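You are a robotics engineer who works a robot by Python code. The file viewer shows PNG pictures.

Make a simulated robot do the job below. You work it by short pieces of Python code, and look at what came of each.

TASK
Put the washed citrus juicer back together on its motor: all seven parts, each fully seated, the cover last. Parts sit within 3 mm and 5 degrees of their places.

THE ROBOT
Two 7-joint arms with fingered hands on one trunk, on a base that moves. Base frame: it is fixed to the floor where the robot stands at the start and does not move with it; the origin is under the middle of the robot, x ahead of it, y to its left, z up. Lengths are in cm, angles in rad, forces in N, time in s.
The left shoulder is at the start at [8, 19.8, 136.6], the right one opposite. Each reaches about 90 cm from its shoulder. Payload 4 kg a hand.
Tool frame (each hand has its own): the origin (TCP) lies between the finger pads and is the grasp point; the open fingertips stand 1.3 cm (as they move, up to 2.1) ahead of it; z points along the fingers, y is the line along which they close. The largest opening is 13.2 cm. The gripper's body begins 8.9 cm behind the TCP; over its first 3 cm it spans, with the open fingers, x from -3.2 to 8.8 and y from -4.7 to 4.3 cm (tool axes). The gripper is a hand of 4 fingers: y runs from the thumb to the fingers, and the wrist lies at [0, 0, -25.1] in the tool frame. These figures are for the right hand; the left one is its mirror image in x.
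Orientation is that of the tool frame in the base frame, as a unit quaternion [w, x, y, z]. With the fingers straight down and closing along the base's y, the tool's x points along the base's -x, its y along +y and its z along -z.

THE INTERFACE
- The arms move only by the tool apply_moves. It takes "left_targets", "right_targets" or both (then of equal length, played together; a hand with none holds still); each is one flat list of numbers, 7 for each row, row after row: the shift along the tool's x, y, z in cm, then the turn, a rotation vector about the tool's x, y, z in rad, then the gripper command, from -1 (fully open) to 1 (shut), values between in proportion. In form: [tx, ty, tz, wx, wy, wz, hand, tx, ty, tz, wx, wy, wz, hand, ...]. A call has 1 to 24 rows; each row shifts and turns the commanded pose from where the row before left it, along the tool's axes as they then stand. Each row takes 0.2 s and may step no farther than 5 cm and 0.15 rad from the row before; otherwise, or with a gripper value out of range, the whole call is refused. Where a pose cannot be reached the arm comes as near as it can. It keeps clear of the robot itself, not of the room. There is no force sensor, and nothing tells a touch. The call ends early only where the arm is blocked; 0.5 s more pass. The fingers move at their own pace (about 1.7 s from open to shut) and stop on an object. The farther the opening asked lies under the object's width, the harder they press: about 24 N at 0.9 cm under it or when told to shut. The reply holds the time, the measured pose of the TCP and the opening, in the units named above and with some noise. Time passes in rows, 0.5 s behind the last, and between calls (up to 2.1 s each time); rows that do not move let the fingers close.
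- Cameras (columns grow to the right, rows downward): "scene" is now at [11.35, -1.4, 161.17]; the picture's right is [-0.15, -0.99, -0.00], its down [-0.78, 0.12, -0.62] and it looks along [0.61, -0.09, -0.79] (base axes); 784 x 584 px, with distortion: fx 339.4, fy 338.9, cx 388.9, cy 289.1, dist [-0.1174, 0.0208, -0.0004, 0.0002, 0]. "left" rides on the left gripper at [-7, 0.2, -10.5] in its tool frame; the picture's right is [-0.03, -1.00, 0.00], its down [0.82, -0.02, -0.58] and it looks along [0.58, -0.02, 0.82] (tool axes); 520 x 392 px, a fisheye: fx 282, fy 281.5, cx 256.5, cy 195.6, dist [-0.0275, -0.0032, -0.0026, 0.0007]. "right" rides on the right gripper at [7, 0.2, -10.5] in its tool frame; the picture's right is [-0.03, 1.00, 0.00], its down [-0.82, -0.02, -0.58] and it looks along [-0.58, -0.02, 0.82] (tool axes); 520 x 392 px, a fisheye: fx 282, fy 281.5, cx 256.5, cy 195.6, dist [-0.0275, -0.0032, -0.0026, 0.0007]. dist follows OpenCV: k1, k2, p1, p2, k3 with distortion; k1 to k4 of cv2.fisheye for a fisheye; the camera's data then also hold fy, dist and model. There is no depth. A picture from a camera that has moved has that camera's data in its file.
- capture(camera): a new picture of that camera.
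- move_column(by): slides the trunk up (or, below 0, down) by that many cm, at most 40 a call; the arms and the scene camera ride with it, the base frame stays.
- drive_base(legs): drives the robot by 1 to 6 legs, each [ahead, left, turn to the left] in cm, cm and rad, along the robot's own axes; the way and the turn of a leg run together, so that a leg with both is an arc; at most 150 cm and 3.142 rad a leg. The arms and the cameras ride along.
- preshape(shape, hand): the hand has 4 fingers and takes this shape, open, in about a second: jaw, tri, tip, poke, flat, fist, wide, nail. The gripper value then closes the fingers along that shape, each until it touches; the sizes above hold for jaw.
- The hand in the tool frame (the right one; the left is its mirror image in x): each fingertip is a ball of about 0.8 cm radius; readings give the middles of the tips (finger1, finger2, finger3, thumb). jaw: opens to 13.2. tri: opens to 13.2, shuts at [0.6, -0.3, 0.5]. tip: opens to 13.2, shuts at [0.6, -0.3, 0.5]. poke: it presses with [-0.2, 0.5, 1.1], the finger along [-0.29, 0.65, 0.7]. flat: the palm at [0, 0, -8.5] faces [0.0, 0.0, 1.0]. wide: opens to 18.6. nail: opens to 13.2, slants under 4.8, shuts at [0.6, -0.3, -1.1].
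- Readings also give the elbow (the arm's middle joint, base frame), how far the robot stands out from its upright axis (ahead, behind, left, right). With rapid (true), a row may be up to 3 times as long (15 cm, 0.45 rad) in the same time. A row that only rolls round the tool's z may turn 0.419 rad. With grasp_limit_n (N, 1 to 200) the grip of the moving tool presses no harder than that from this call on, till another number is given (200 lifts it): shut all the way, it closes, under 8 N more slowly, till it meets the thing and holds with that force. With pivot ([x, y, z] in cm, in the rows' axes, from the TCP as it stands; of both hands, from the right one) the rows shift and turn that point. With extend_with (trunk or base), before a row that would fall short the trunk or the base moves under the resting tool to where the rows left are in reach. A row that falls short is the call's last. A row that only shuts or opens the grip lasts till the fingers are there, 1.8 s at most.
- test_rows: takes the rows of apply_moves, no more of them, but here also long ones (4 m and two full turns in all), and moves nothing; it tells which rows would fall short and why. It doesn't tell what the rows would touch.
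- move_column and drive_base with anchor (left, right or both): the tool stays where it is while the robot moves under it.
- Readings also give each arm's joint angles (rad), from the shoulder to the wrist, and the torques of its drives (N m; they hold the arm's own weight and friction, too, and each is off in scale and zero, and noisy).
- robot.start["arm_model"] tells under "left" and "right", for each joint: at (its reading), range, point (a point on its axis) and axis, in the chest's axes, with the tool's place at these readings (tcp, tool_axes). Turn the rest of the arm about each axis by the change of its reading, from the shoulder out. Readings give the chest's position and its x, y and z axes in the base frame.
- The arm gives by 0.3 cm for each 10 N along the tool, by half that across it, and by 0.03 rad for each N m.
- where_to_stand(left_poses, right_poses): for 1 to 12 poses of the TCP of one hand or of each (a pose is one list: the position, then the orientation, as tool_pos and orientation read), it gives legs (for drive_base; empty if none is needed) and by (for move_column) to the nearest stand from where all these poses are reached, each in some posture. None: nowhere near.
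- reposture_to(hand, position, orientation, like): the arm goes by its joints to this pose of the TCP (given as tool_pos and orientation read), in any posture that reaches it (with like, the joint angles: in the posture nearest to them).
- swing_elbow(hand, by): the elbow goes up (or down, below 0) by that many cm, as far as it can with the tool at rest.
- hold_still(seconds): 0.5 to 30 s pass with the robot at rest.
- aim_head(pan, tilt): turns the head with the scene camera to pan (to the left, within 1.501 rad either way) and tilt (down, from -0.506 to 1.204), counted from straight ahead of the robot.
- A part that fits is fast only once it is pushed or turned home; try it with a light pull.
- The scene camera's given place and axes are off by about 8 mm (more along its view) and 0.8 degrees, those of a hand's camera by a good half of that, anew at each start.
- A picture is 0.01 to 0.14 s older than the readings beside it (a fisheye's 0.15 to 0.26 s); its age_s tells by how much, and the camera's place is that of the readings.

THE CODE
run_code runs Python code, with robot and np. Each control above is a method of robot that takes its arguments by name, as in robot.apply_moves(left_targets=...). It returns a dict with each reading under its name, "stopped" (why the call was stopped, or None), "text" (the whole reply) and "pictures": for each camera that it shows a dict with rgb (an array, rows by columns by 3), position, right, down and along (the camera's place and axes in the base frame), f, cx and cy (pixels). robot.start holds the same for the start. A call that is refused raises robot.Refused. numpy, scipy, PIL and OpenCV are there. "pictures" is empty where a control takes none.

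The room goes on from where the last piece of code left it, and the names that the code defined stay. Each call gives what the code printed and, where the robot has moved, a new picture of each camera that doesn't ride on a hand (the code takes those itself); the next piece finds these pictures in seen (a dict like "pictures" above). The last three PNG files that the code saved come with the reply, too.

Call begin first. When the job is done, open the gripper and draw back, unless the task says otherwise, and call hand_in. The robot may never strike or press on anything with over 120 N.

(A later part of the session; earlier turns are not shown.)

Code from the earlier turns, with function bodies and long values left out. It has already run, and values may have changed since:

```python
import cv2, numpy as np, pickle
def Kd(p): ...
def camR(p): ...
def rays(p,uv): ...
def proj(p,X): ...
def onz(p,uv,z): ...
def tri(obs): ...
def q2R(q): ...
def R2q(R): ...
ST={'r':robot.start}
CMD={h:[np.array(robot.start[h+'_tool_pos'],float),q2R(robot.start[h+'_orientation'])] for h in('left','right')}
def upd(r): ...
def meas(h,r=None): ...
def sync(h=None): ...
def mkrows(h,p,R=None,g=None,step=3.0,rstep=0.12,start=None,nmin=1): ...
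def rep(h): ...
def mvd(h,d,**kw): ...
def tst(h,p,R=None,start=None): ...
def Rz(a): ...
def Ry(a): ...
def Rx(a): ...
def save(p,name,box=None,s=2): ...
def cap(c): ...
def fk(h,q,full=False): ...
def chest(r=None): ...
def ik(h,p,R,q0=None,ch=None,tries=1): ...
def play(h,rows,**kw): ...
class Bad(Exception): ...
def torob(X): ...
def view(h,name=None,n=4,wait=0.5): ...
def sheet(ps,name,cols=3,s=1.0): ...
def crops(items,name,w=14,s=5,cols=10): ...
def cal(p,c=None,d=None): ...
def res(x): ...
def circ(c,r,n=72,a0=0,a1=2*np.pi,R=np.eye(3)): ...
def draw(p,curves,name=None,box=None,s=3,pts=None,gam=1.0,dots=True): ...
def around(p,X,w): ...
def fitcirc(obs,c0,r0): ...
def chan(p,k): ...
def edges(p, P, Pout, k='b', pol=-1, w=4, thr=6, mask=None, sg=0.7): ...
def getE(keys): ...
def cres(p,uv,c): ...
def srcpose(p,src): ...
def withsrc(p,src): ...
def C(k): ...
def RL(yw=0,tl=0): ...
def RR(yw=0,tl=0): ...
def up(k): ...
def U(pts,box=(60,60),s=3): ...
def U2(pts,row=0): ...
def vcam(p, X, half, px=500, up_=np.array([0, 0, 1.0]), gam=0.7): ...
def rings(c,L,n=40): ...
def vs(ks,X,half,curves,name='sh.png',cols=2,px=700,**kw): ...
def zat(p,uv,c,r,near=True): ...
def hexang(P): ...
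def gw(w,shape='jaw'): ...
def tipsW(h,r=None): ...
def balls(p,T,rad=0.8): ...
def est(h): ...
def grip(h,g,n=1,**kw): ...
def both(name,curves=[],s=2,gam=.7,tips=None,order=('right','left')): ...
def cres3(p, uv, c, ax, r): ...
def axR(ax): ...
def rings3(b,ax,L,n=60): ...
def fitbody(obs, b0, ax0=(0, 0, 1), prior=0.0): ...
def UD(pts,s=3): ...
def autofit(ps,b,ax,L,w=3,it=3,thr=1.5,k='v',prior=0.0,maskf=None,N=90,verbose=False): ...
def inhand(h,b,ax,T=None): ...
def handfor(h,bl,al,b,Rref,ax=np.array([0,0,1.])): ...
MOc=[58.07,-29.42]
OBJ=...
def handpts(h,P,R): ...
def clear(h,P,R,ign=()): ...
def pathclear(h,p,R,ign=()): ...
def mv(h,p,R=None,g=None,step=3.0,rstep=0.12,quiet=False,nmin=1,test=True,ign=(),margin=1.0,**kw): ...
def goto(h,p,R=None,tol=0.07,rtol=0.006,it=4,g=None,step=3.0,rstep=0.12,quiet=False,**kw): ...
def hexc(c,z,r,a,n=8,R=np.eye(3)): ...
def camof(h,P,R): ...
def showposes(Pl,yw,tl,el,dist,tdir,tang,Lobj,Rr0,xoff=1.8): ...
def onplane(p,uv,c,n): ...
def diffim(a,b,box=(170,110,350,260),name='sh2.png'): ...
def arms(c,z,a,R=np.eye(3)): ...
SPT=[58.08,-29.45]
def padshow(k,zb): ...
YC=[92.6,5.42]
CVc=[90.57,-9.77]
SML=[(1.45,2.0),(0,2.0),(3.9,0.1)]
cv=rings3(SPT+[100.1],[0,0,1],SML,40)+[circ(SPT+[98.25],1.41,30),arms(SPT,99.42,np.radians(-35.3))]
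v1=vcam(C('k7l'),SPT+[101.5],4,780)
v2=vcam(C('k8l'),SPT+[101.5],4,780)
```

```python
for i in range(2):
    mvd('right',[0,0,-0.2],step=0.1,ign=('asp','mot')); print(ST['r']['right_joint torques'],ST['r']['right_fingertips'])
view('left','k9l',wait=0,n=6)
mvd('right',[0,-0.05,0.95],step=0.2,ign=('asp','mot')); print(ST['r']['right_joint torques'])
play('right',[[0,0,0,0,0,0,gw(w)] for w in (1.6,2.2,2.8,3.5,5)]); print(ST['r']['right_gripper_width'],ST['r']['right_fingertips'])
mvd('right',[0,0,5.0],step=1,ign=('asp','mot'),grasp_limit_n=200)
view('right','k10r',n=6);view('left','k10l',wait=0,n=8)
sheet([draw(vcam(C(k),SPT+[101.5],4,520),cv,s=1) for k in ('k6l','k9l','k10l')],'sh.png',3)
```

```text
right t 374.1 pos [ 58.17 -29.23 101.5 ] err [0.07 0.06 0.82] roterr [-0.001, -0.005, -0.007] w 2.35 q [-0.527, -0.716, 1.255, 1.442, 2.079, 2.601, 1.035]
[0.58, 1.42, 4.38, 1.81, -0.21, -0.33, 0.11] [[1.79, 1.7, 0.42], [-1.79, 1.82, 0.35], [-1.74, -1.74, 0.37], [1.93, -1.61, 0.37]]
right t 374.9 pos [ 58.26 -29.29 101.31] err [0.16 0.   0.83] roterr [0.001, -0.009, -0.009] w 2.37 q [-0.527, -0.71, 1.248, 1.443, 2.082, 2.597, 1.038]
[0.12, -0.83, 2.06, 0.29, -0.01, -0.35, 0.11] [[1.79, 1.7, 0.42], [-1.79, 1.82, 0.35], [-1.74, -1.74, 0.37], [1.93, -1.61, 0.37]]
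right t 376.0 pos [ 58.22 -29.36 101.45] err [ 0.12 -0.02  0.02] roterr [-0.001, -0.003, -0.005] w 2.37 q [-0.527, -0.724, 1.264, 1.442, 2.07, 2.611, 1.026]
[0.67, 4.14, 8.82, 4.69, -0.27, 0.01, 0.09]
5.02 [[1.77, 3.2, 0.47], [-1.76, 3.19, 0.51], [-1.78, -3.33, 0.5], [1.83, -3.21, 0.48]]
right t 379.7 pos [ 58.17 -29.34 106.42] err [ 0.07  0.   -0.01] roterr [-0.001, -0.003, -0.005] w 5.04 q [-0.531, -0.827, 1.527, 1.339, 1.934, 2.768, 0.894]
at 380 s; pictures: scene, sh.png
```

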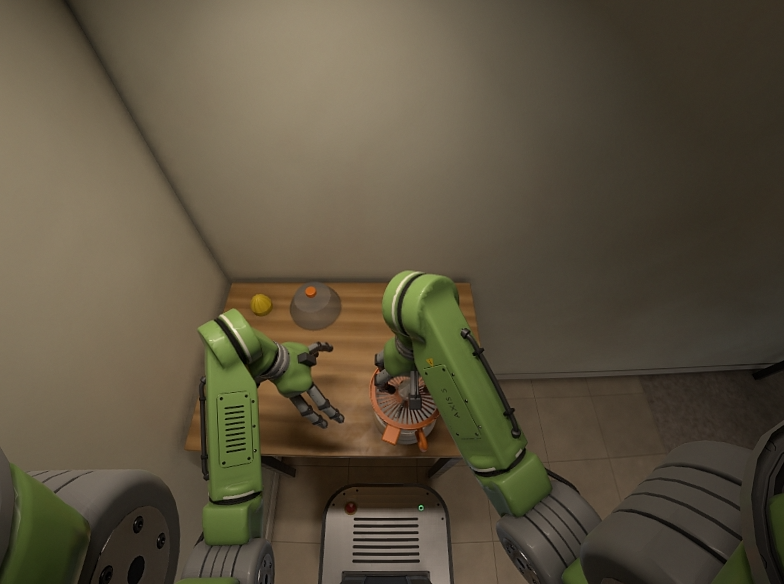

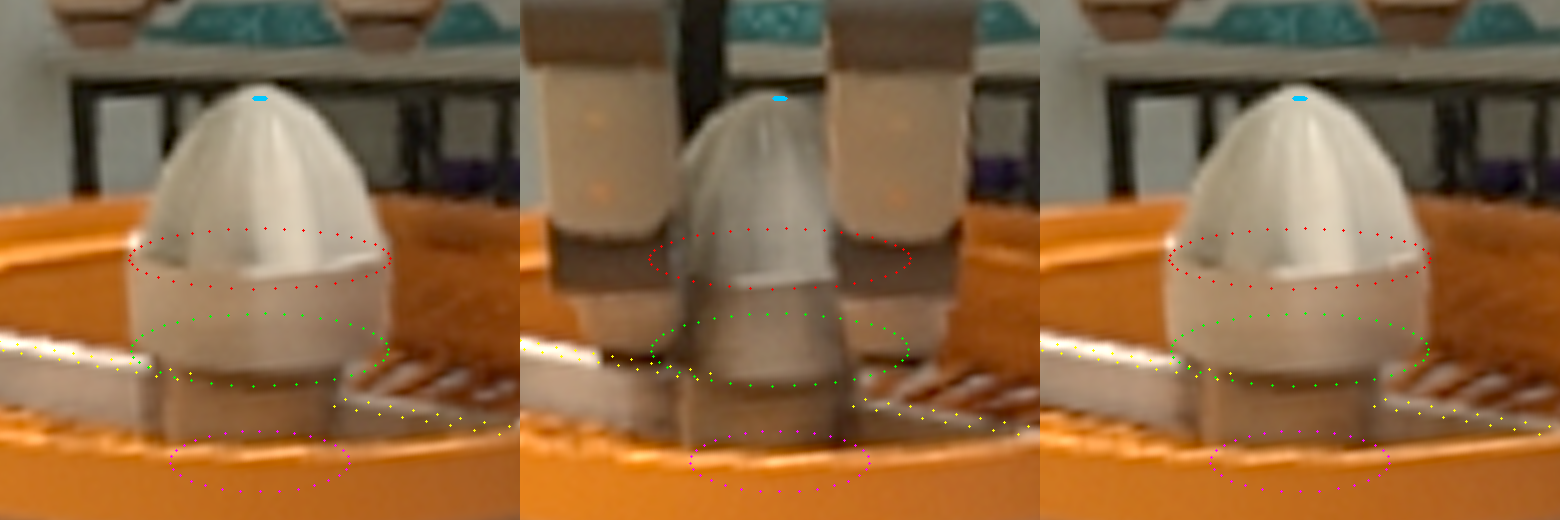

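```python
mv('right',[66,-40,108],RR(0,0),ign=('asp',))
mv('right',[74,-46,102],RR(0.5,0.2),g=-1)
mv('left',[72,-4,102],RL(-0.5,0.2),g=gw(7.6))
mv('left',[86,3,98],RL(0,0))
goto('left',YC+[93.5],RL(0,0),it=2)
print(tst('left',YC+[86.6],RL(0,0)),clear('left',YC+[86.6],RL(0,0),('yel','table')))
view('left','y0',n=6)
YL=[(1.65,2.9),(0,2.9),(5.5,0.1)]
v1=vcam(C('y0'),YC+[87.5],4.5,780,up_=np.array([1.,0,0]))
sheet([draw(v1,rings3(YC+[85.15],[0,0,1],YL),s=1)],'sh.png',1)
```

```text
right t 381.8 pos [ 66.   -40.1  108.15] err [-0.   -0.1   0.15] roterr [-0.002, -0.004, -0.01] w 5.04 q [-0.164, -0.592, 1.593, 1.037, 1.939, 2.758, 0.543]
right t 383.4 pos [ 74.16 -46.28 102.06] err [ 0.16 -0.28  0.06] roterr [-0.002, 0.0, -0.005] w 13.09 q [0.035, -0.293, 1.143, 1.117, 2.438, 2.246, 0.269]
left t 385.5 pos [ 71.94  -3.95 101.9 ] err [-0.06  0.05 -0.1 ] roterr [-0.002, 0.002, 0.001] w 7.55 q [0.169, -0.421, 0.871, 1.667, 2.248, 2.557, -0.068]
left t 387.2 pos [85.82  3.28 97.94] err [-0.18  0.28 -0.06] roterr [0.002, 0.002, -0.002] w 7.55 q [0.243, 0.293, 0.51, 1.075, 2.232, 2.398, 0.415]
left goto 2 pos [92.66  5.34 93.61] err [ 0.06 -0.08  0.11] rot [-0.001, -0.003, 0.005] w 7.55 q [0.271, 0.705, 0.15, 0.747, 2.508, 1.948, 0.67]
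every row is in reach
left fingertips at the last pose, as now bent (base frame): [[90.2, 1.2, 86.2], [93.7, 0.8, 86.2], [95.2, 9.8, 86.2], [91.6, 10.3, 86.2]] ('cover', 1.64)
at 390 s; pictures: scene, sh.png
```

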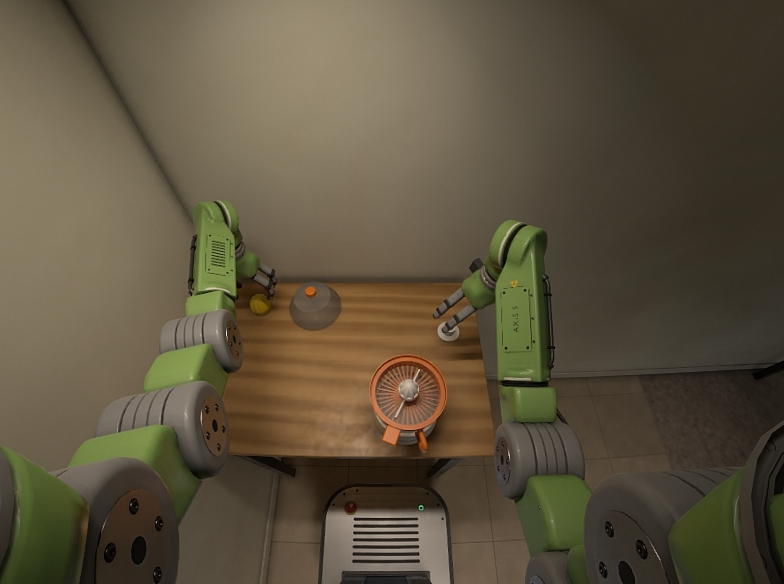

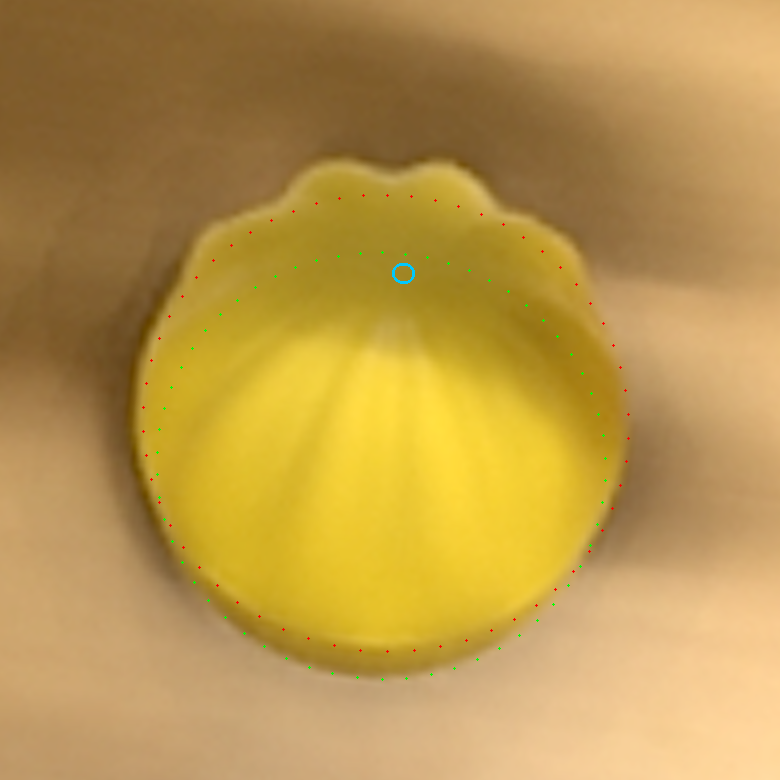

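```python
YC=[92.62,5.48]
grip('left',gw(7.0))
goto('left',YC+[86.6],RL(0,0),step=1.2,ign=('yel',),margin=0.0,it=3)
grip('left',gw(5.3),2)
grip('left',1.0,grasp_limit_n=10)
view('left','y1',n=4,wait=1.0); print(ST['r']['left_gripper_width'],ST['r']['left_fingertips'])
mvd('left',[0,0,2],step=0.5,ign=('yel','table'))
view('left','y2',n=6,wait=1.0); print(ST['r']['left_gripper_width'],ST['r']['left_fingertips'])
sheet([draw(vcam(C(k),YC+[z+2],5.5,780,up_=np.array([1.,0,0])),rings3(YC+[z],[0,0,1],YL),s=1) for k,z in (('y1',85.15),('y2',87.15))],'sh.png',2)
```

```text
left w 6.93 [[-1.79, 4.34, 0.53], [1.81, 4.21, 0.44], [1.84, -4.28, 0.45], [-1.84, -4.3, 0.46]]
left goto 3 pos [92.6   5.43 86.66] err [-0.02 -0.05  0.06] rot [-0.003, -0.003, -0.004] w 6.94 q [0.274, 0.915, -0.07, 0.449, 2.698, 1.531, 0.843]
left w 5.45 [[-1.8, 3.6, 0.59], [1.81, 3.66, 0.55], [1.87, -3.64, 0.49], [-1.85, -3.46, 0.49]]
left w 4.33 [[-1.77, 3.15, 0.49], [1.86, 2.95, 0.49], [1.75, -2.91, 0.54], [-1.84, -3.03, 0.52]]
4.26 [[-1.8, 3.01, 0.48], [1.81, 2.88, 0.46], [1.75, -2.91, 0.54], [-1.87, -2.84, 0.5]]
left t 399.0 pos [92.5   5.48 88.57] err [-0.1   0.05 -0.09] roterr [-0.001, -0.0, 0.0] w 4.26 q [0.276, 0.787, 0.056, 0.574, 2.632, 1.691, 0.775]
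4.26 [[-1.8, 3.01, 0.48], [1.81, 2.88, 0.46], [1.75, -2.91, 0.54], [-1.87, -2.84, 0.5]]
at 400 s; pictures: scene, sh.png
```

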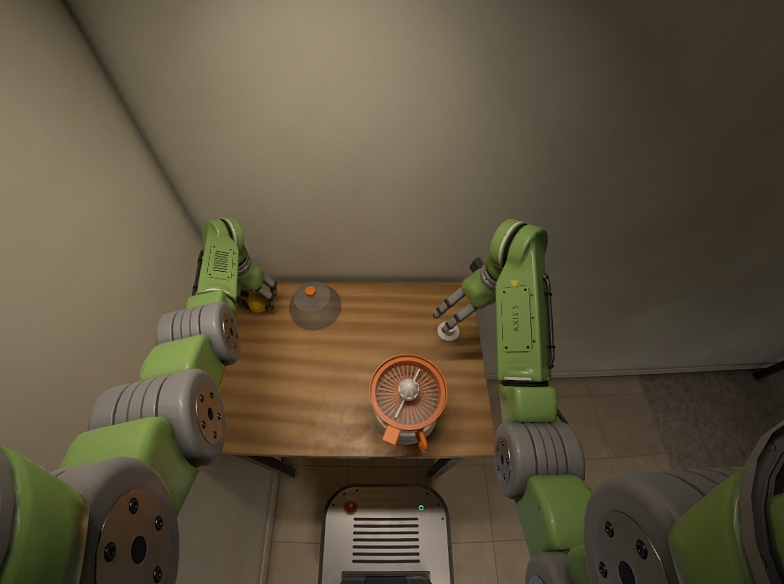

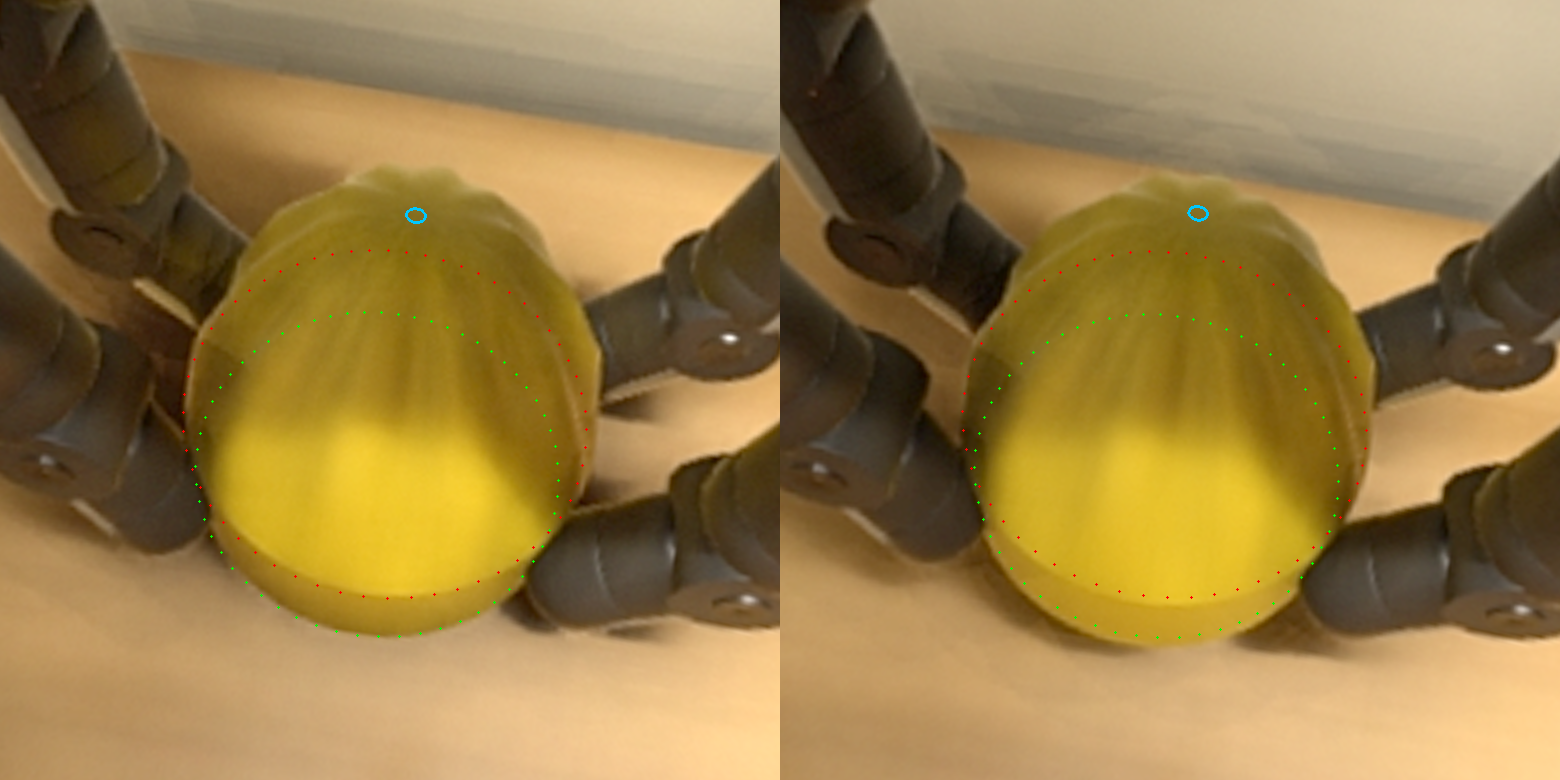

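```python
del OBJ['yel']
mv('left',[86,2,100],RL(0,0),step=2)
mv('left',[78,-10,107],RL(-0.5,0.1))
for yw,tl,Pr in ((0.9,0.8,[80,-33,97]),(1.1,0.8,[79,-33,97]),(1.1,0.7,[79,-33,97]),(0.7,0.9,[80,-33,97]),(0.9,0.9,[80,-33,97]),(1.3,0.6,[79,-33,97])):
    t=tst('right',Pr,RR(yw,tl)); c,M=camof('right',np.array(Pr,float),RR(yw,tl)); print(yw,tl,c,M[:,2],clear('right',Pr,RR(yw,tl)),'OK' if 'every' in t else t[42:120])
for yw,tl,Pl in ((-1.6,0.45,[82,-22,108]),(-1.6,0.6,[82,-22,108]),(-1.9,0.5,[82,-22,108]),(-1.9,0.7,[82,-22,110]),(-1.6,0.8,[82,-22,112])):
    t=tst('left',Pl,RL(yw,tl)); print(yw,tl,clear('left',Pl,RL(yw,tl)),'OK' if 'every' in t else t[42:120])
```

```text
left t 402.5 pos [85.96  2.24 99.6 ] err [-0.04  0.24 -0.4 ] roterr [-0.002, 0.0, 0.008] w 4.25 q [0.225, 0.264, 0.628, 1.004, 2.21, 2.433, 0.417]
left t 404.4 pos [ 78.18 -10.09 106.9 ] err [ 0.18 -0.09 -0.1 ] roterr [0.003, 0.002, 0.002] w 4.21 q [-0.026, -0.232, 1.203, 1.107, 2.096, 2.635, 0.026]
0.9 0.8 [ 70.84 -41.26  99.33] [ 0.73  0.66 -0.15] ('mot', 5.98)  joint 5 at its end (1 is at the shoulder); short by 6.7 cm and 0.314 rad; ano
1.1 0.8 [ 71.67 -42.92  99.33] [ 0.59  0.79 -0.15] ('mot', 5.08)  joint 5 at its end (1 is at the shoulder); short by 6.4 cm and 0.367 rad; ano
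1.1 0.7 [ 71.84 -42.68 100.55] [ 0.58  0.78 -0.25] ('mot', 5.11)  joint 5 at its end (1 is at the shoulder); short by 5.5 cm and 0.297 rad; ano
0.7 0.9 [ 69.24 -39.37  98.09] [ 0.86  0.51 -0.06] ('mot', 4.33)  joint 5 at its end (1 is at the shoulder); short by 7.0 cm and 0.332 rad; ano
0.9 0.9 [ 70.72 -41.38  98.09] [ 0.74  0.67 -0.06] ('mot', 5.73)  joint 5 at its end (1 is at the shoulder); short by 7.4 cm and 0.384 rad; ano
1.3 0.6 [ 74.07 -43.53 101.73] [ 0.4   0.85 -0.35] ('mot', 5.04)  joint 5 at its end (1 is at the shoulder); short by 3.5 cm and 0.209 rad; ano
-1.6 0.45 ('backwall', 10.79) OK
-1.6 0.6 ('backwall', 10.77) OK
-1.9 0.5 ('backwall', 8.65) OK
-1.9 0.7 ('backwall', 7.27) OK
-1.6 0.8 ('backwall', 10.76) OK
at 404 s; pictures: scene
```

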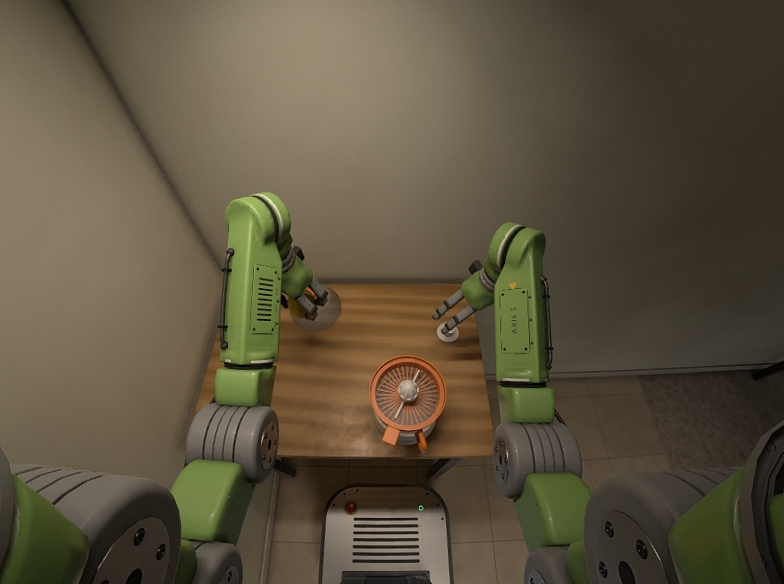

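```python
for tl in (0.5,0.45,0.4,0.35):
    try: mv('right',[79,-32,99.5],RR(1.45,tl)); break
    except Bad as e: print(tl,str(e)[:100])
pr=C(view('right',n=1)); print(pr['position'],pr['along'])
for tl in (0.95,0.85,0.75,0.65):
    Rl=RL(-1.55,tl); B=np.array([81,-23.5,pr['position'][2]+0.3]); Pl=B-Rl@[0,0,1.45]
    try: mv('left',Pl,Rl,rstep=0.08); break
    except Bad as e: print(tl,str(e)[:100])
view('left','y3l');view('right','y3r',wait=0,n=12); print(ST['r']['left_fingertips'])
P,R=C('y3l')['T']; B=P+R@[0,0,1.45]
vv=vs(['y3r'],B,4,[],px=900,cols=1,gam=0.55)
save(up('y3r'),'sh2.png',s=2)
```

```text
right t 406.7 pos [ 79.06 -32.07  99.35] err [ 0.06 -0.07 -0.15] roterr [-0.003, -0.004, -0.003] w 13.09 q [-0.082, 0.03, 0.794, 1.075, 2.866, 2.189, -0.435]
[ 76.25 -42.51 104.99] [ 0.26  0.86 -0.44]
0.95 left hand would fall short: row 1 (row 1: joint 5 at its end (1 is at the shoulder); short by 3.8 cm
0.85 left hand would fall short: row 1 (row 1: joint 5 at its end (1 is at the shoulder); short by 2.6 cm
0.75 left hand would fall short: row 1 (row 1: joint 5 at its end (1 is at the shoulder); short by 0.7 cm
left t 410.7 pos [ 81.31 -22.69 106.42] err [ 0.2  -0.06 -0.03] roterr [-0.0, -0.001, 0.009] w 4.36 q [0.019, 0.14, 0.799, 1.082, 2.876, 2.475, -0.677]
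[[-1.86, 2.86, 0.49], [1.81, 2.88, 0.46], [1.79, -2.76, 0.53], [-1.8, -2.97, 0.51]]
at 411 s; pictures: scene, sh.png, sh2.png
```

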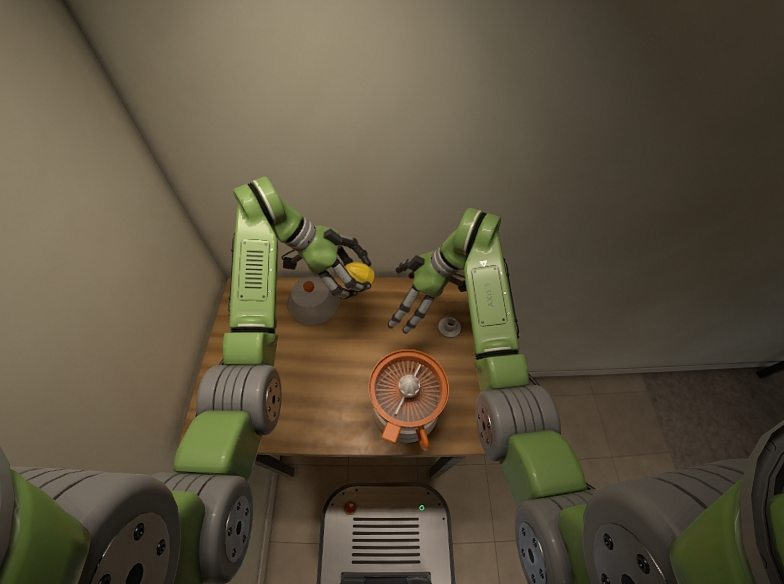

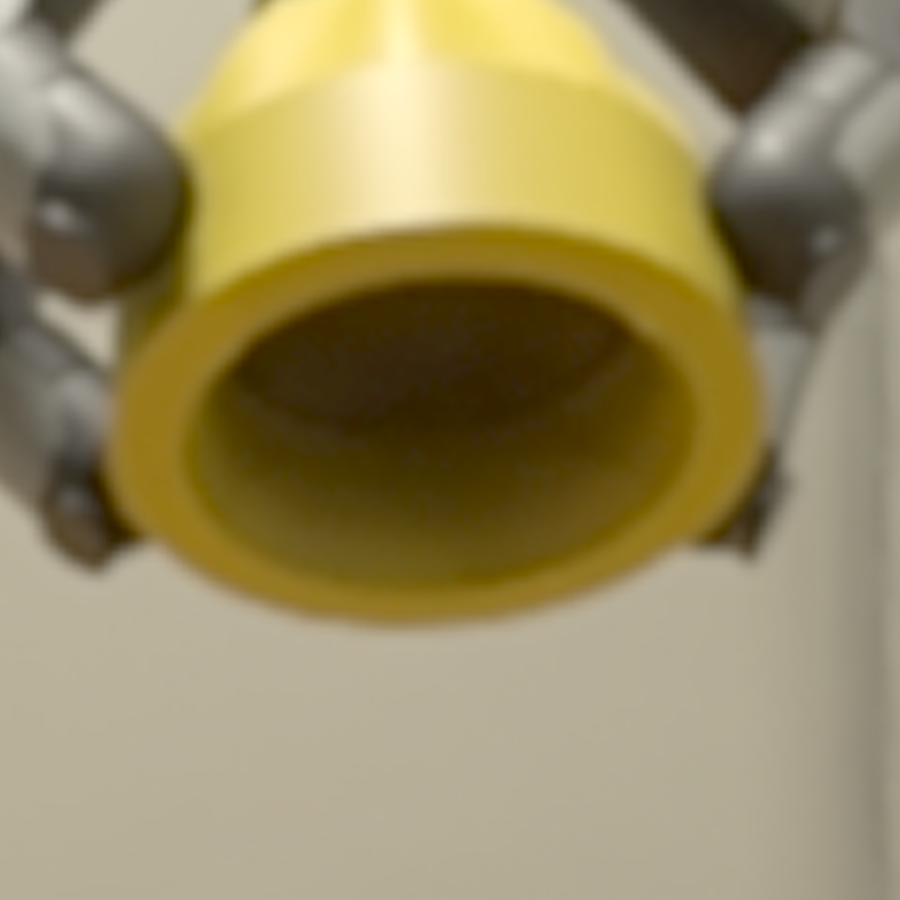

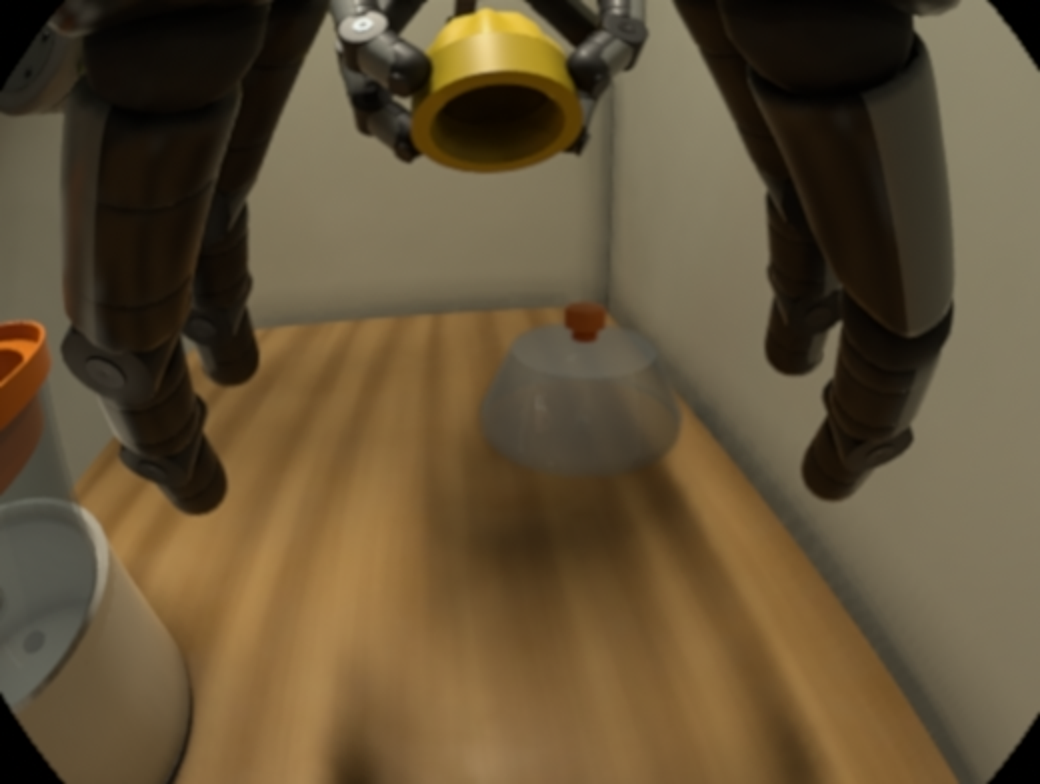

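```python
mv('left',[78,-15,108],RL(-0.3,0),rstep=0.08)
mv('right',[76,-46,102.5],RR(1.3,0.35))
for P_,yw,tl in (([59,-46,101],1.45,0.45),([60,-46,102],1.45,0.4),([62,-46,103],1.5,0.35)):
    try: mv('right',P_,RR(yw,tl)); break
    except Bad as e: print(str(e)[:120])
mv('left',[62,-25,107.3],RL(-0.3,0),step=2.5)
goto('left',SPT+[106.6],RL(-0.3,0),step=1.5,ign=('asp',))
view('left','y4l',n=6);view('right','y4r',wait=0,n=6); print(ST['r']['left_fingertips'])
P,R=C('y4l')['T']; b=P+R@[0,0,1.5]; print(b)
cv=rings3(b,-R[:,2],YL,40)+rings3(SPT+[100.27],[0,0,1],SML,40)
v1=vcam(C('y4l'),SPT+[105],6,780,up_=np.array([1.,0,0]));v2=vcam(C('y4r'),SPT+[104.5],6,780)
sheet([draw(v1,cv,s=1),draw(v2,cv,s=1)],'sh.png',2)
```

```text
left t 415.3 pos [ 78.19 -15.11 107.85] err [ 0.19 -0.11 -0.15] roterr [0.006, -0.001, 0.0] w 4.35 q [-0.164, -0.124, 1.349, 0.796, 1.97, 2.719, 0.267]
right t 417.5 pos [ 75.71 -45.96 102.74] err [-0.29  0.04  0.24] roterr [-0.005, -0.004, -0.005] w 13.09 q [0.154, -0.005, 0.824, 1.197, 2.51, 2.524, -0.733]
right t 419.4 pos [ 59.22 -45.96 101.27] err [0.22 0.04 0.27] roterr [-0.012, 0.005, -0.007] w 13.09 q [0.393, -0.668, 1.159, 1.471, 2.423, 2.752, -1.258]
left t 421.6 pos [ 62.24 -25.33 107.08] err [ 0.24 -0.33 -0.22] roterr [0.006, -0.001, 0.0] w 4.35 q [-0.592, -0.569, 1.511, 1.112, 1.855, 2.845, 0.578]
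left goto 4 pos [ 57.96 -29.46 106.65] err [-0.12 -0.01  0.05] rot [-0.001, 0.003, -0.002] w 4.35 q [-0.754, -0.538, 1.447, 1.155, 1.834, 2.876, 0.714]
[[-1.86, 2.86, 0.49], [1.83, 2.9, 0.54], [1.79, -2.76, 0.53], [-1.8, -2.97, 0.51]]
[ 57.96 -29.46 105.14]
at 426 s; pictures: scene, sh.png
```

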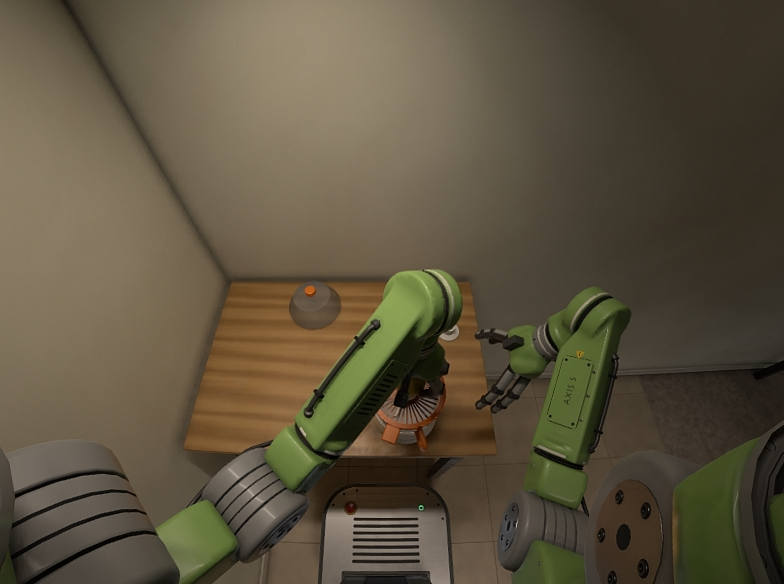

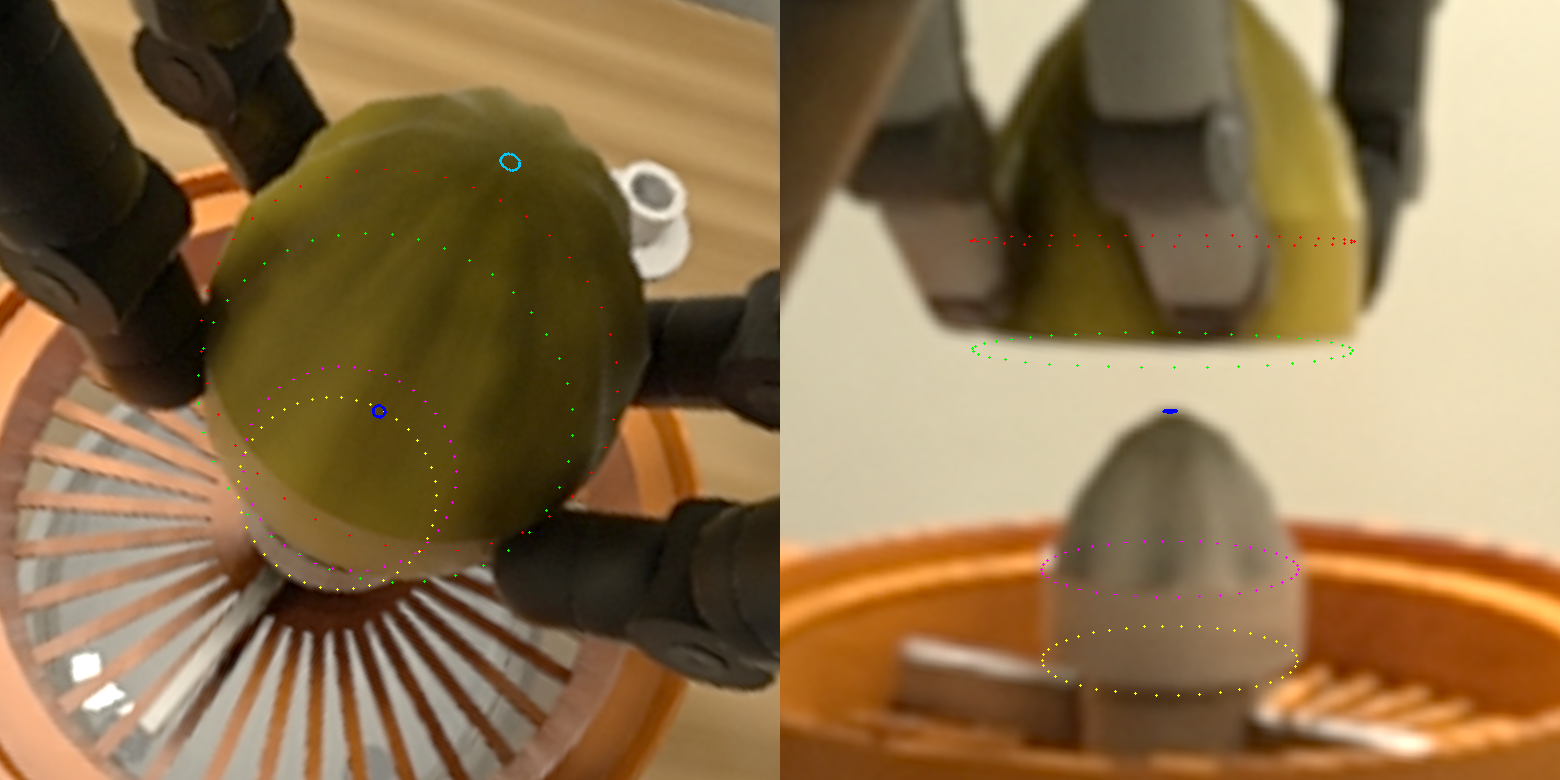

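```python
mvd('left',[0.15,0,-2.0],step=0.5,ign=('asp','mot')); print(ST['r']['left_joint torques'])
P,Q=est('left'); CMD['left']=[P,Q]
mv('left',[58.1,-29.45,103.2],RL(-0.3,0),step=0.3,ign=('asp','mot')); t0=np.array(ST['r']['left_joint torques']); print(t0)
for i in range(8):
    mvd('left',[0,0,-0.35],step=0.15,ign=('asp','mot')); t=np.array(ST['r']['left_joint torques']); print(t-t0,ST['r']['left_fingertips'])
    if (t0-t)[1:4].sum()>4: break
view('left','y5l',n=6);view('right','y5r',wait=0,n=6)
cv=rings3(SPT+[100.27],[0,0,1],YL,40)
v1=vcam(C('y5l'),SPT+[102],6,780,up_=np.array([1.,0,0]));v2=vcam(C('y5r'),SPT+[102],6,780)
sheet([draw(v1,cv,s=1),draw(v2,cv,s=1)],'sh.png',2)
```

```text
left t 427.8 pos [ 58.26 -29.42 104.74] err [0.15 0.04 0.09] roterr [0.002, -0.001, 0.0] w 4.35 q [-0.747, -0.524, 1.368, 1.175, 1.981, 2.716, 0.853]
[-0.27, 7.87, 14.03, 6.73, 0.21, 0.05, 0.08]
left t 429.5 pos [ 58.07 -29.44 103.06] err [-0.03  0.01 -0.14] roterr [0.001, -0.004, 0.008] w 4.32 q [-0.759, -0.541, 1.34, 1.173, 2.084, 2.587, 0.981]
[-0.07  8.02 13.85  6.76  0.23  0.    0.05]
left t 430.6 pos [ 58.01 -29.52 102.78] err [-0.09 -0.07 -0.07] roterr [0.001, -0.004, 0.006] w 4.34 q [-0.757, -0.534, 1.321, 1.18, 2.094, 2.574, 0.99]
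[ 0.2   0.15 -0.43  0.24  0.1  -0.09  0.08] [[-1.86, 2.86, 0.49], [1.86, 2.97, 0.48], [1.79, -2.76, 0.53], [-1.8, -2.97, 0.51]]
left t 431.7 pos [ 58.15 -29.41 102.54] err [0.05 0.04 0.04] roterr [0.001, -0.004, 0.008] w 4.34 q [-0.756, -0.532, 1.309, 1.185, 2.103, 2.564, 0.995]
[-0.15 -0.44 -0.27  0.06  0.02 -0.06  0.03] [[-1.86, 2.86, 0.49], [1.86, 2.97, 0.48], [1.79, -2.76, 0.53], [-1.8, -2.97, 0.51]]
left t 432.8 pos [ 58.04 -29.39 102.09] err [-0.06  0.06 -0.06] roterr [0.001, -0.004, 0.008] w 4.37 q [-0.754, -0.527, 1.29, 1.194, 2.114, 2.55, 1.005]
[ 0.28  0.37 -0.45 -0.36  0.11 -0.04  0.02] [[-1.86, 2.86, 0.49], [1.86, 2.97, 0.48], [1.79, -2.76, 0.53], [-1.8, -2.97, 0.51]]
left t 433.9 pos [ 58.02 -29.64 101.83] err [-0.08 -0.19  0.03] roterr [0.001, -0.004, 0.006] w 4.37 q [-0.761, -0.52, 1.271, 1.199, 2.122, 2.539, 1.019]
[-0.35  0.19 -0.04 -0.1   0.08  0.    0.07] [[-1.86, 2.86, 0.49], [1.86, 2.97, 0.48], [1.79, -2.76, 0.53], [-1.8, -2.97, 0.51]]
left t 435.0 pos [ 58.17 -29.43 101.64] err [0.07 0.02 0.19] roterr [-0.004, -0.007, 0.006] w 4.37 q [-0.759, -0.52, 1.262, 1.21, 2.129, 2.531, 1.025]
[-0.52 -2.58 -3.06 -2.52  0.11  0.12  0.04] [[-1.86, 2.86, 0.49], [1.86, 2.97, 0.48], [1.79, -2.76, 0.53], [-1.8, -2.97, 0.51]]
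at 436 s; pictures: scene, sh.png
```

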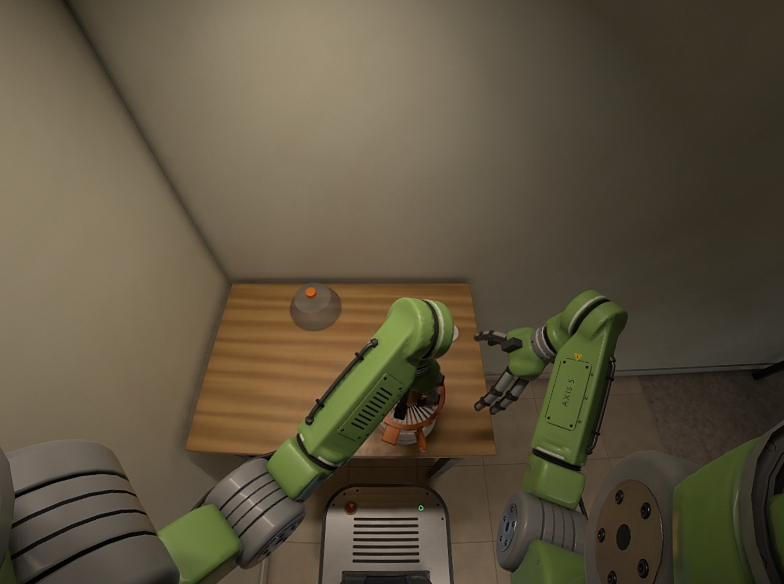

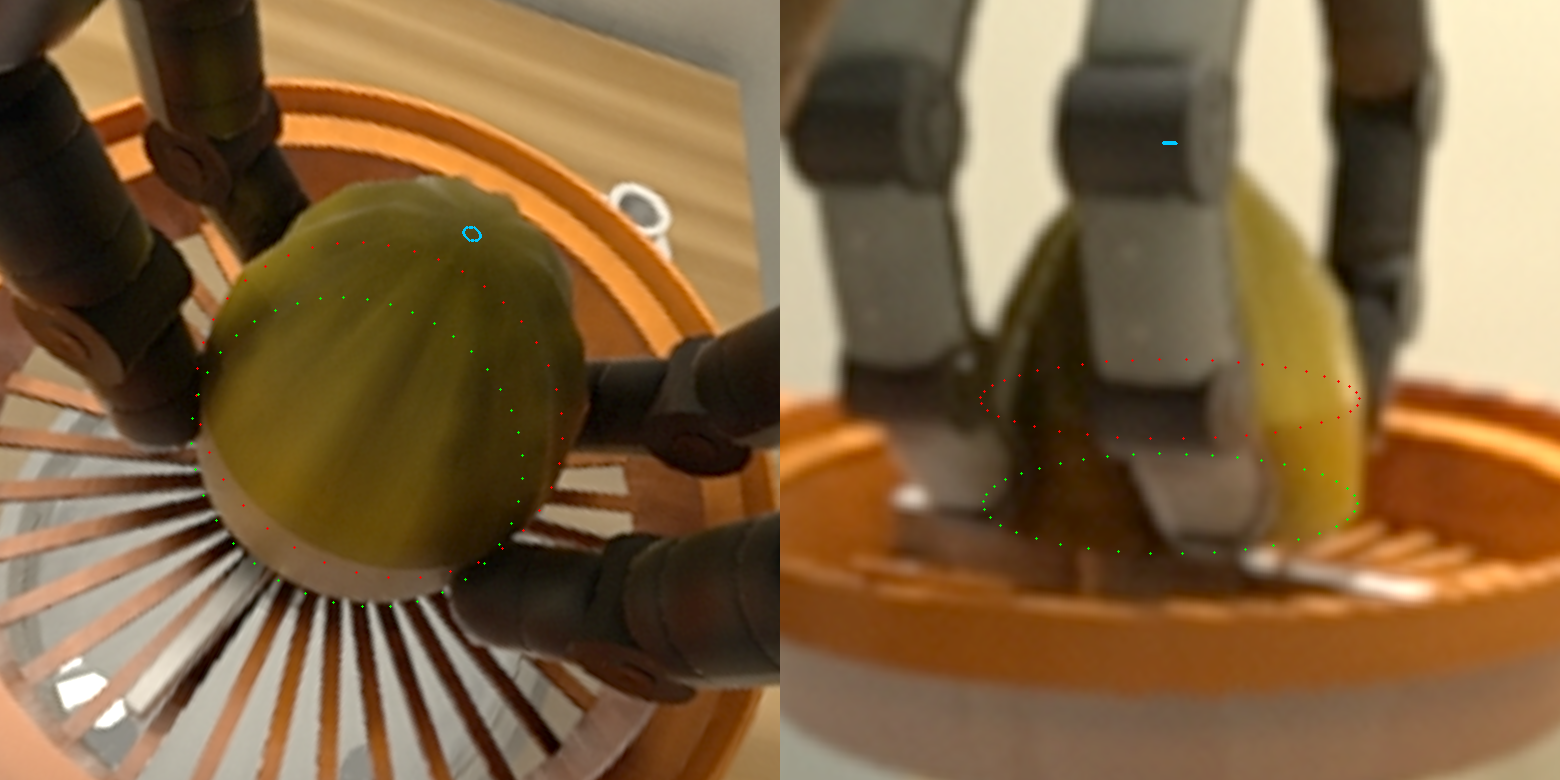

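```python
mvd('left',[0,0,0.12],ign=('asp','mot'))
play('left',[[0,0,0,0,0,0,gw(w)] for w in (3.8,4.4,5,5.8,7.2)]); print(ST['r']['left_gripper_width'],ST['r']['left_fingertips'])
mvd('left',[0,0,5.0],step=1,ign=('asp','mot'),grasp_limit_n=200)
OBJ['asp']=[MOc,2.95,106]
mv('left',[59.5,-28,107.8],RL(-0.3,0.15),ign=('asp',))
mv('left',[64,-14,108],RL(-0.5,0.2),ign=('asp',),g=-1)
mv('left',[62,-13,101],RL(-1.35,0.45))
view('left','y6l',n=8);view('right','y6r',wait=0,n=8)
cv=rings3(SPT+[100.27],[0,0,1],YL,40)+rings(SPT,[(100.95,7.62),(100.25,6.47),(100.25,7.3)],80)
vv=vs(['y6l','y6r'],SPT+[102],8.5,cv,px=780)
```

```text
left t 436.2 pos [ 58.2  -29.43 101.65] err [0.1  0.02 0.08] roterr [-0.004, -0.007, 0.006] w 4.37 q [-0.757, -0.52, 1.264, 1.208, 2.128, 2.532, 1.023]
7.08 [[-1.83, 4.37, 0.51], [1.82, 4.43, 0.53], [1.85, -4.41, 0.48], [-1.89, -4.32, 0.54]]
left t 439.5 pos [ 58.04 -29.45 106.36] err [-0.06  0.   -0.21] roterr [0.001, -0.004, 0.006] w 7.05 q [-0.757, -0.578, 1.484, 1.108, 1.993, 2.695, 0.887]
left t 440.5 pos [ 59.36 -27.99 107.76] err [-0.14  0.01 -0.04] roterr [-0.002, -0.004, 0.005] w 7.05 q [-0.75, -0.67, 1.412, 1.363, 2.025, 2.573, 0.951]
left t 442.0 pos [ 63.7  -13.85 107.97] err [-0.3   0.15 -0.03] roterr [0.003, -0.002, 0.004] w 13.11 q [-0.23, -0.942, 1.421, 1.641, 2.218, 2.491, 0.351]
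left t 444.8 pos [ 61.9  -12.9  100.87] err [-0.1   0.1  -0.13] roterr [0.002, -0.007, 0.002] w 13.11 q [0.129, -0.785, 1.014, 1.775, 2.662, 2.461, -0.679]
at 445 s; pictures: scene, sh.png
```

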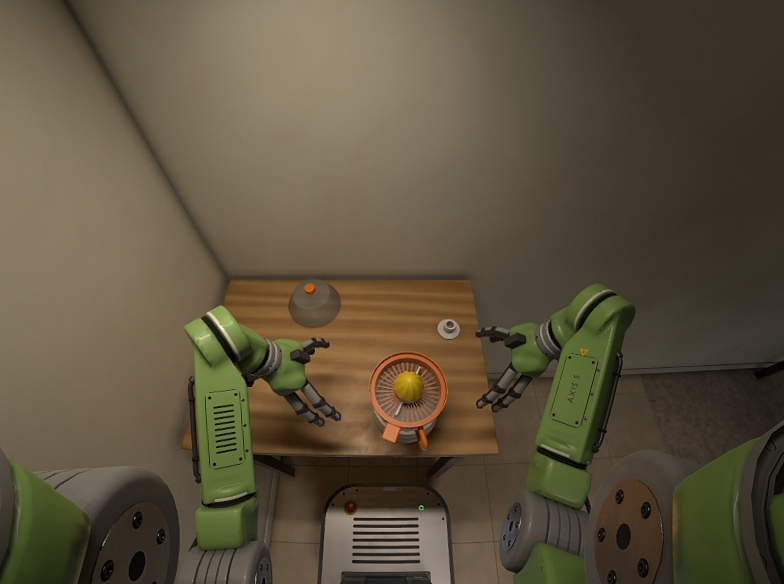

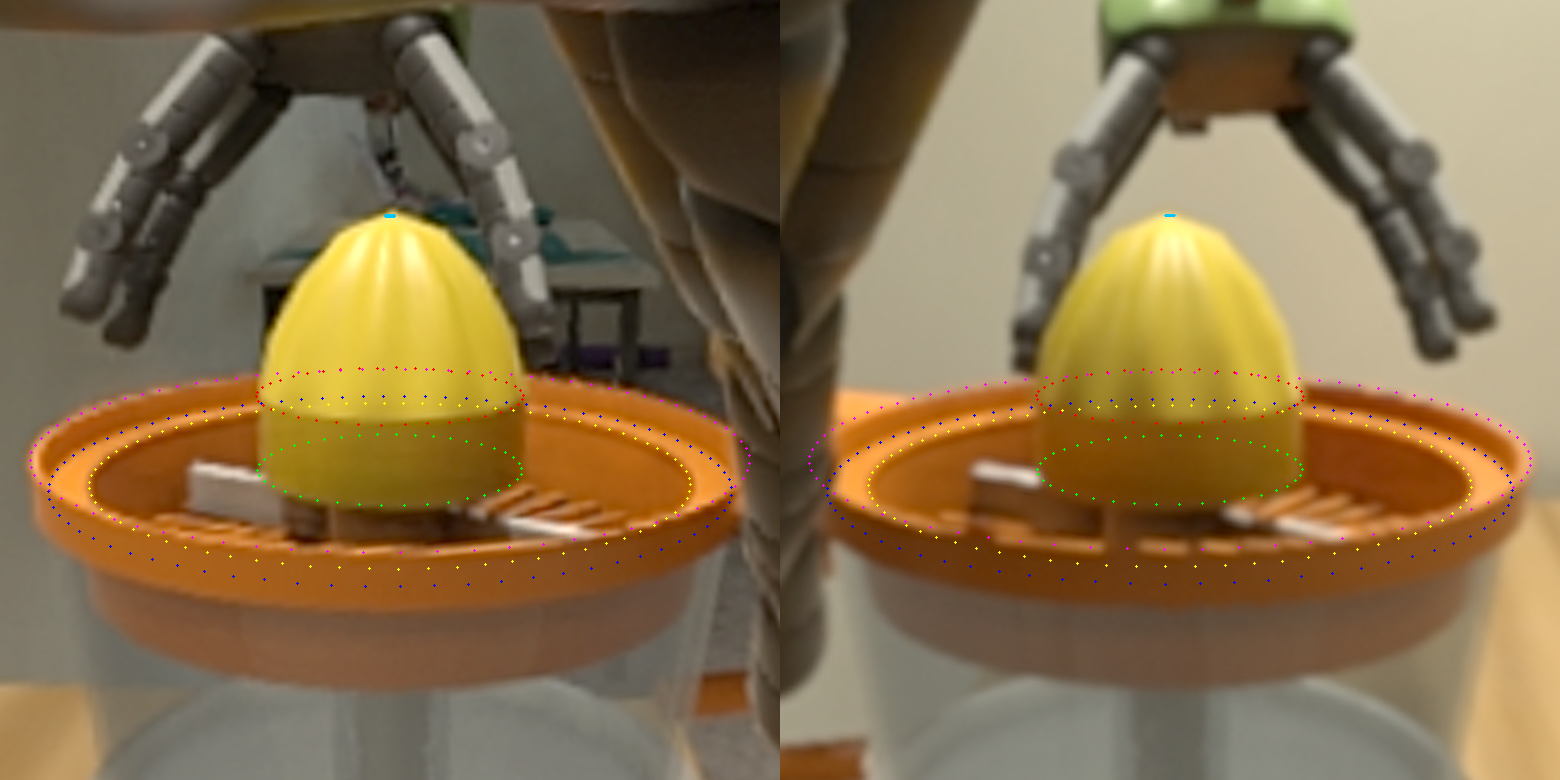

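```python
mv('left',[70,-9,102],RL(-0.6,0.4))
mv('left',[78,-8,95],RL(0,0.55)); view('left','v0',n=8)
mv('left',[88,-9.3,98.5],RL(0,0.0)); view('left','v1',n=8)
CL=[(0,7.2),(5.6,5.06),(8.3,1.4)]
vv=vs(['v0','v1','y3r','c0'],CVc+[89],8.5,rings3(CVc+[85.15],[0,0,1],CL),px=700)
```

```text
!!STOPPED stopped in row 3 (left hand): the arm was blocked (arm near the robot's body); the commanded pose is now the measured one ["stopped in row 3 (left hand): the arm was blocked (arm near the robot's body); the commanded pose is now the measured one"]
left t 446.1 pos [ 62.61 -12.48 101.08] err [0. 0. 0.] roterr [0.0, 0.0, 0.0] w 13.11 q [0.14, -0.761, 0.991, 1.787, 2.665, 2.442, -0.59]
Traceback (most recent call last):
  File "code86", line 2, in <module>
    mv('left',[70,-9,102],RL(-0.6,0.4))
    ~~^^^^^^^^^^^^^^^^^^^^^^^^^^^^^^^^^
  File "code37", line 44, in mv
    if ST['bad']: raise Bad('stopped')
                  ^^^^^^^^^^^^^^^^^^^^
Bad: stopped
at 446 s; pictures: scene
```

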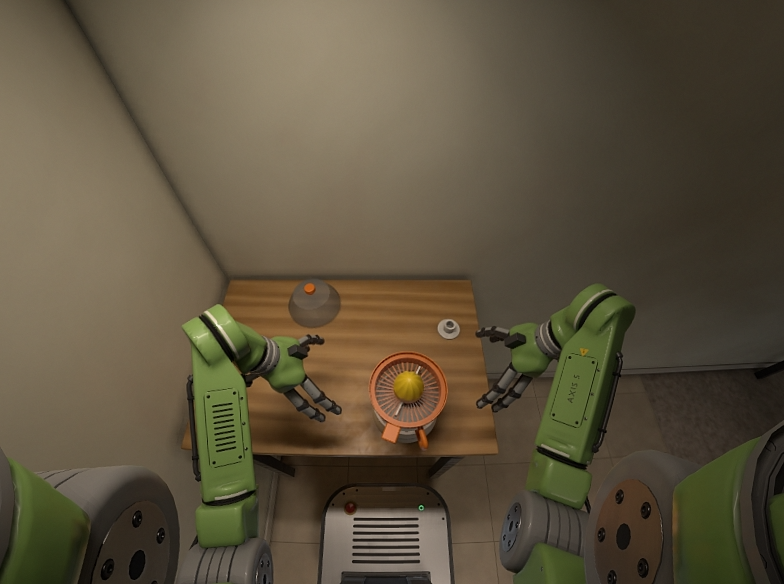

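```python
print(ST['r']['text'])
mvd('left',[8,0,1],step=1.5)
print(ST['r']['left_elbow'],ST['r']['left_joint torques'])
```

```text
t: 446.1
left_tool_pos: [62.61, -12.48, 101.08]
left_orientation: [0.143, 0.742, -0.633, 0.167]
left_gripper_width: 13.11
left_shape: jaw
left_fingertips: [[-1.87, 7.38, 0.55], [1.83, 7.37, 0.4], [1.83, -7.36, 0.54], [-1.88, -7.4, 0.53]]
left_joint angles: [0.14, -0.761, 0.991, 1.787, 2.665, 2.442, -0.59]
left_joint torques: [-0.11, 3.87, 11.03, 6.17, 0.66, 0.2, 0.05]
left_elbow: [31.9, -1.46, 113.81]
right_tool_pos: [58.94, -45.91, 101.18]
right_orientation: [0.177, -0.585, 0.78, 0.132]
right_gripper_width: 13.09
right_shape: jaw
right_fingertips: [[1.75, 7.35, 0.61], [-1.8, 7.39, 0.65], [-1.73, -7.45, 0.56], [1.79, -7.34, 0.47]]
right_joint angles: [0.398, -0.707, 1.232, 1.426, 2.442, 2.738, -1.25]
right_joint torques: [-0.17, 5.33, 9.68, 5.47, 0.47, 0.4, 0.13]
right_elbow: [30.63, -40.71, 115.7]
left joints allow a turn about the tool's z of: [0.0, -3.84]
trunk travel left (down, up): [-82.5, 1.5]
robot x, y, heading: [25.2, -19.82, -0.15]
stands out: [46.1, 27.5, 28.7, 37.3]
chest position: [25.14, -19.84, 141.56]
chest axes: [[0.9887, -0.1502, -0.0006], [0.1502, 0.9887, 0.0002], [0.0006, -0.0003, 1.0]]
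head pan, tilt: [0.0, 0.948]
stopped in row 3 (left hand): the arm was blocked (arm near the robot's body); the commanded pose is now the measured one
left t 447.9 pos [ 70.73 -12.24 102.1 ] err [0.12 0.24 0.02] roterr [-0.003, 0.003, 0.001] w 13.11 q [0.148, -0.487, 1.031, 1.484, 2.648, 2.471, -0.614]
[40.11, -1.53, 114.72] [-0.31, 6.9, 12.19, 6.83, 0.73, 0.1, 0.15]
at 448 s; pictures: scene
```

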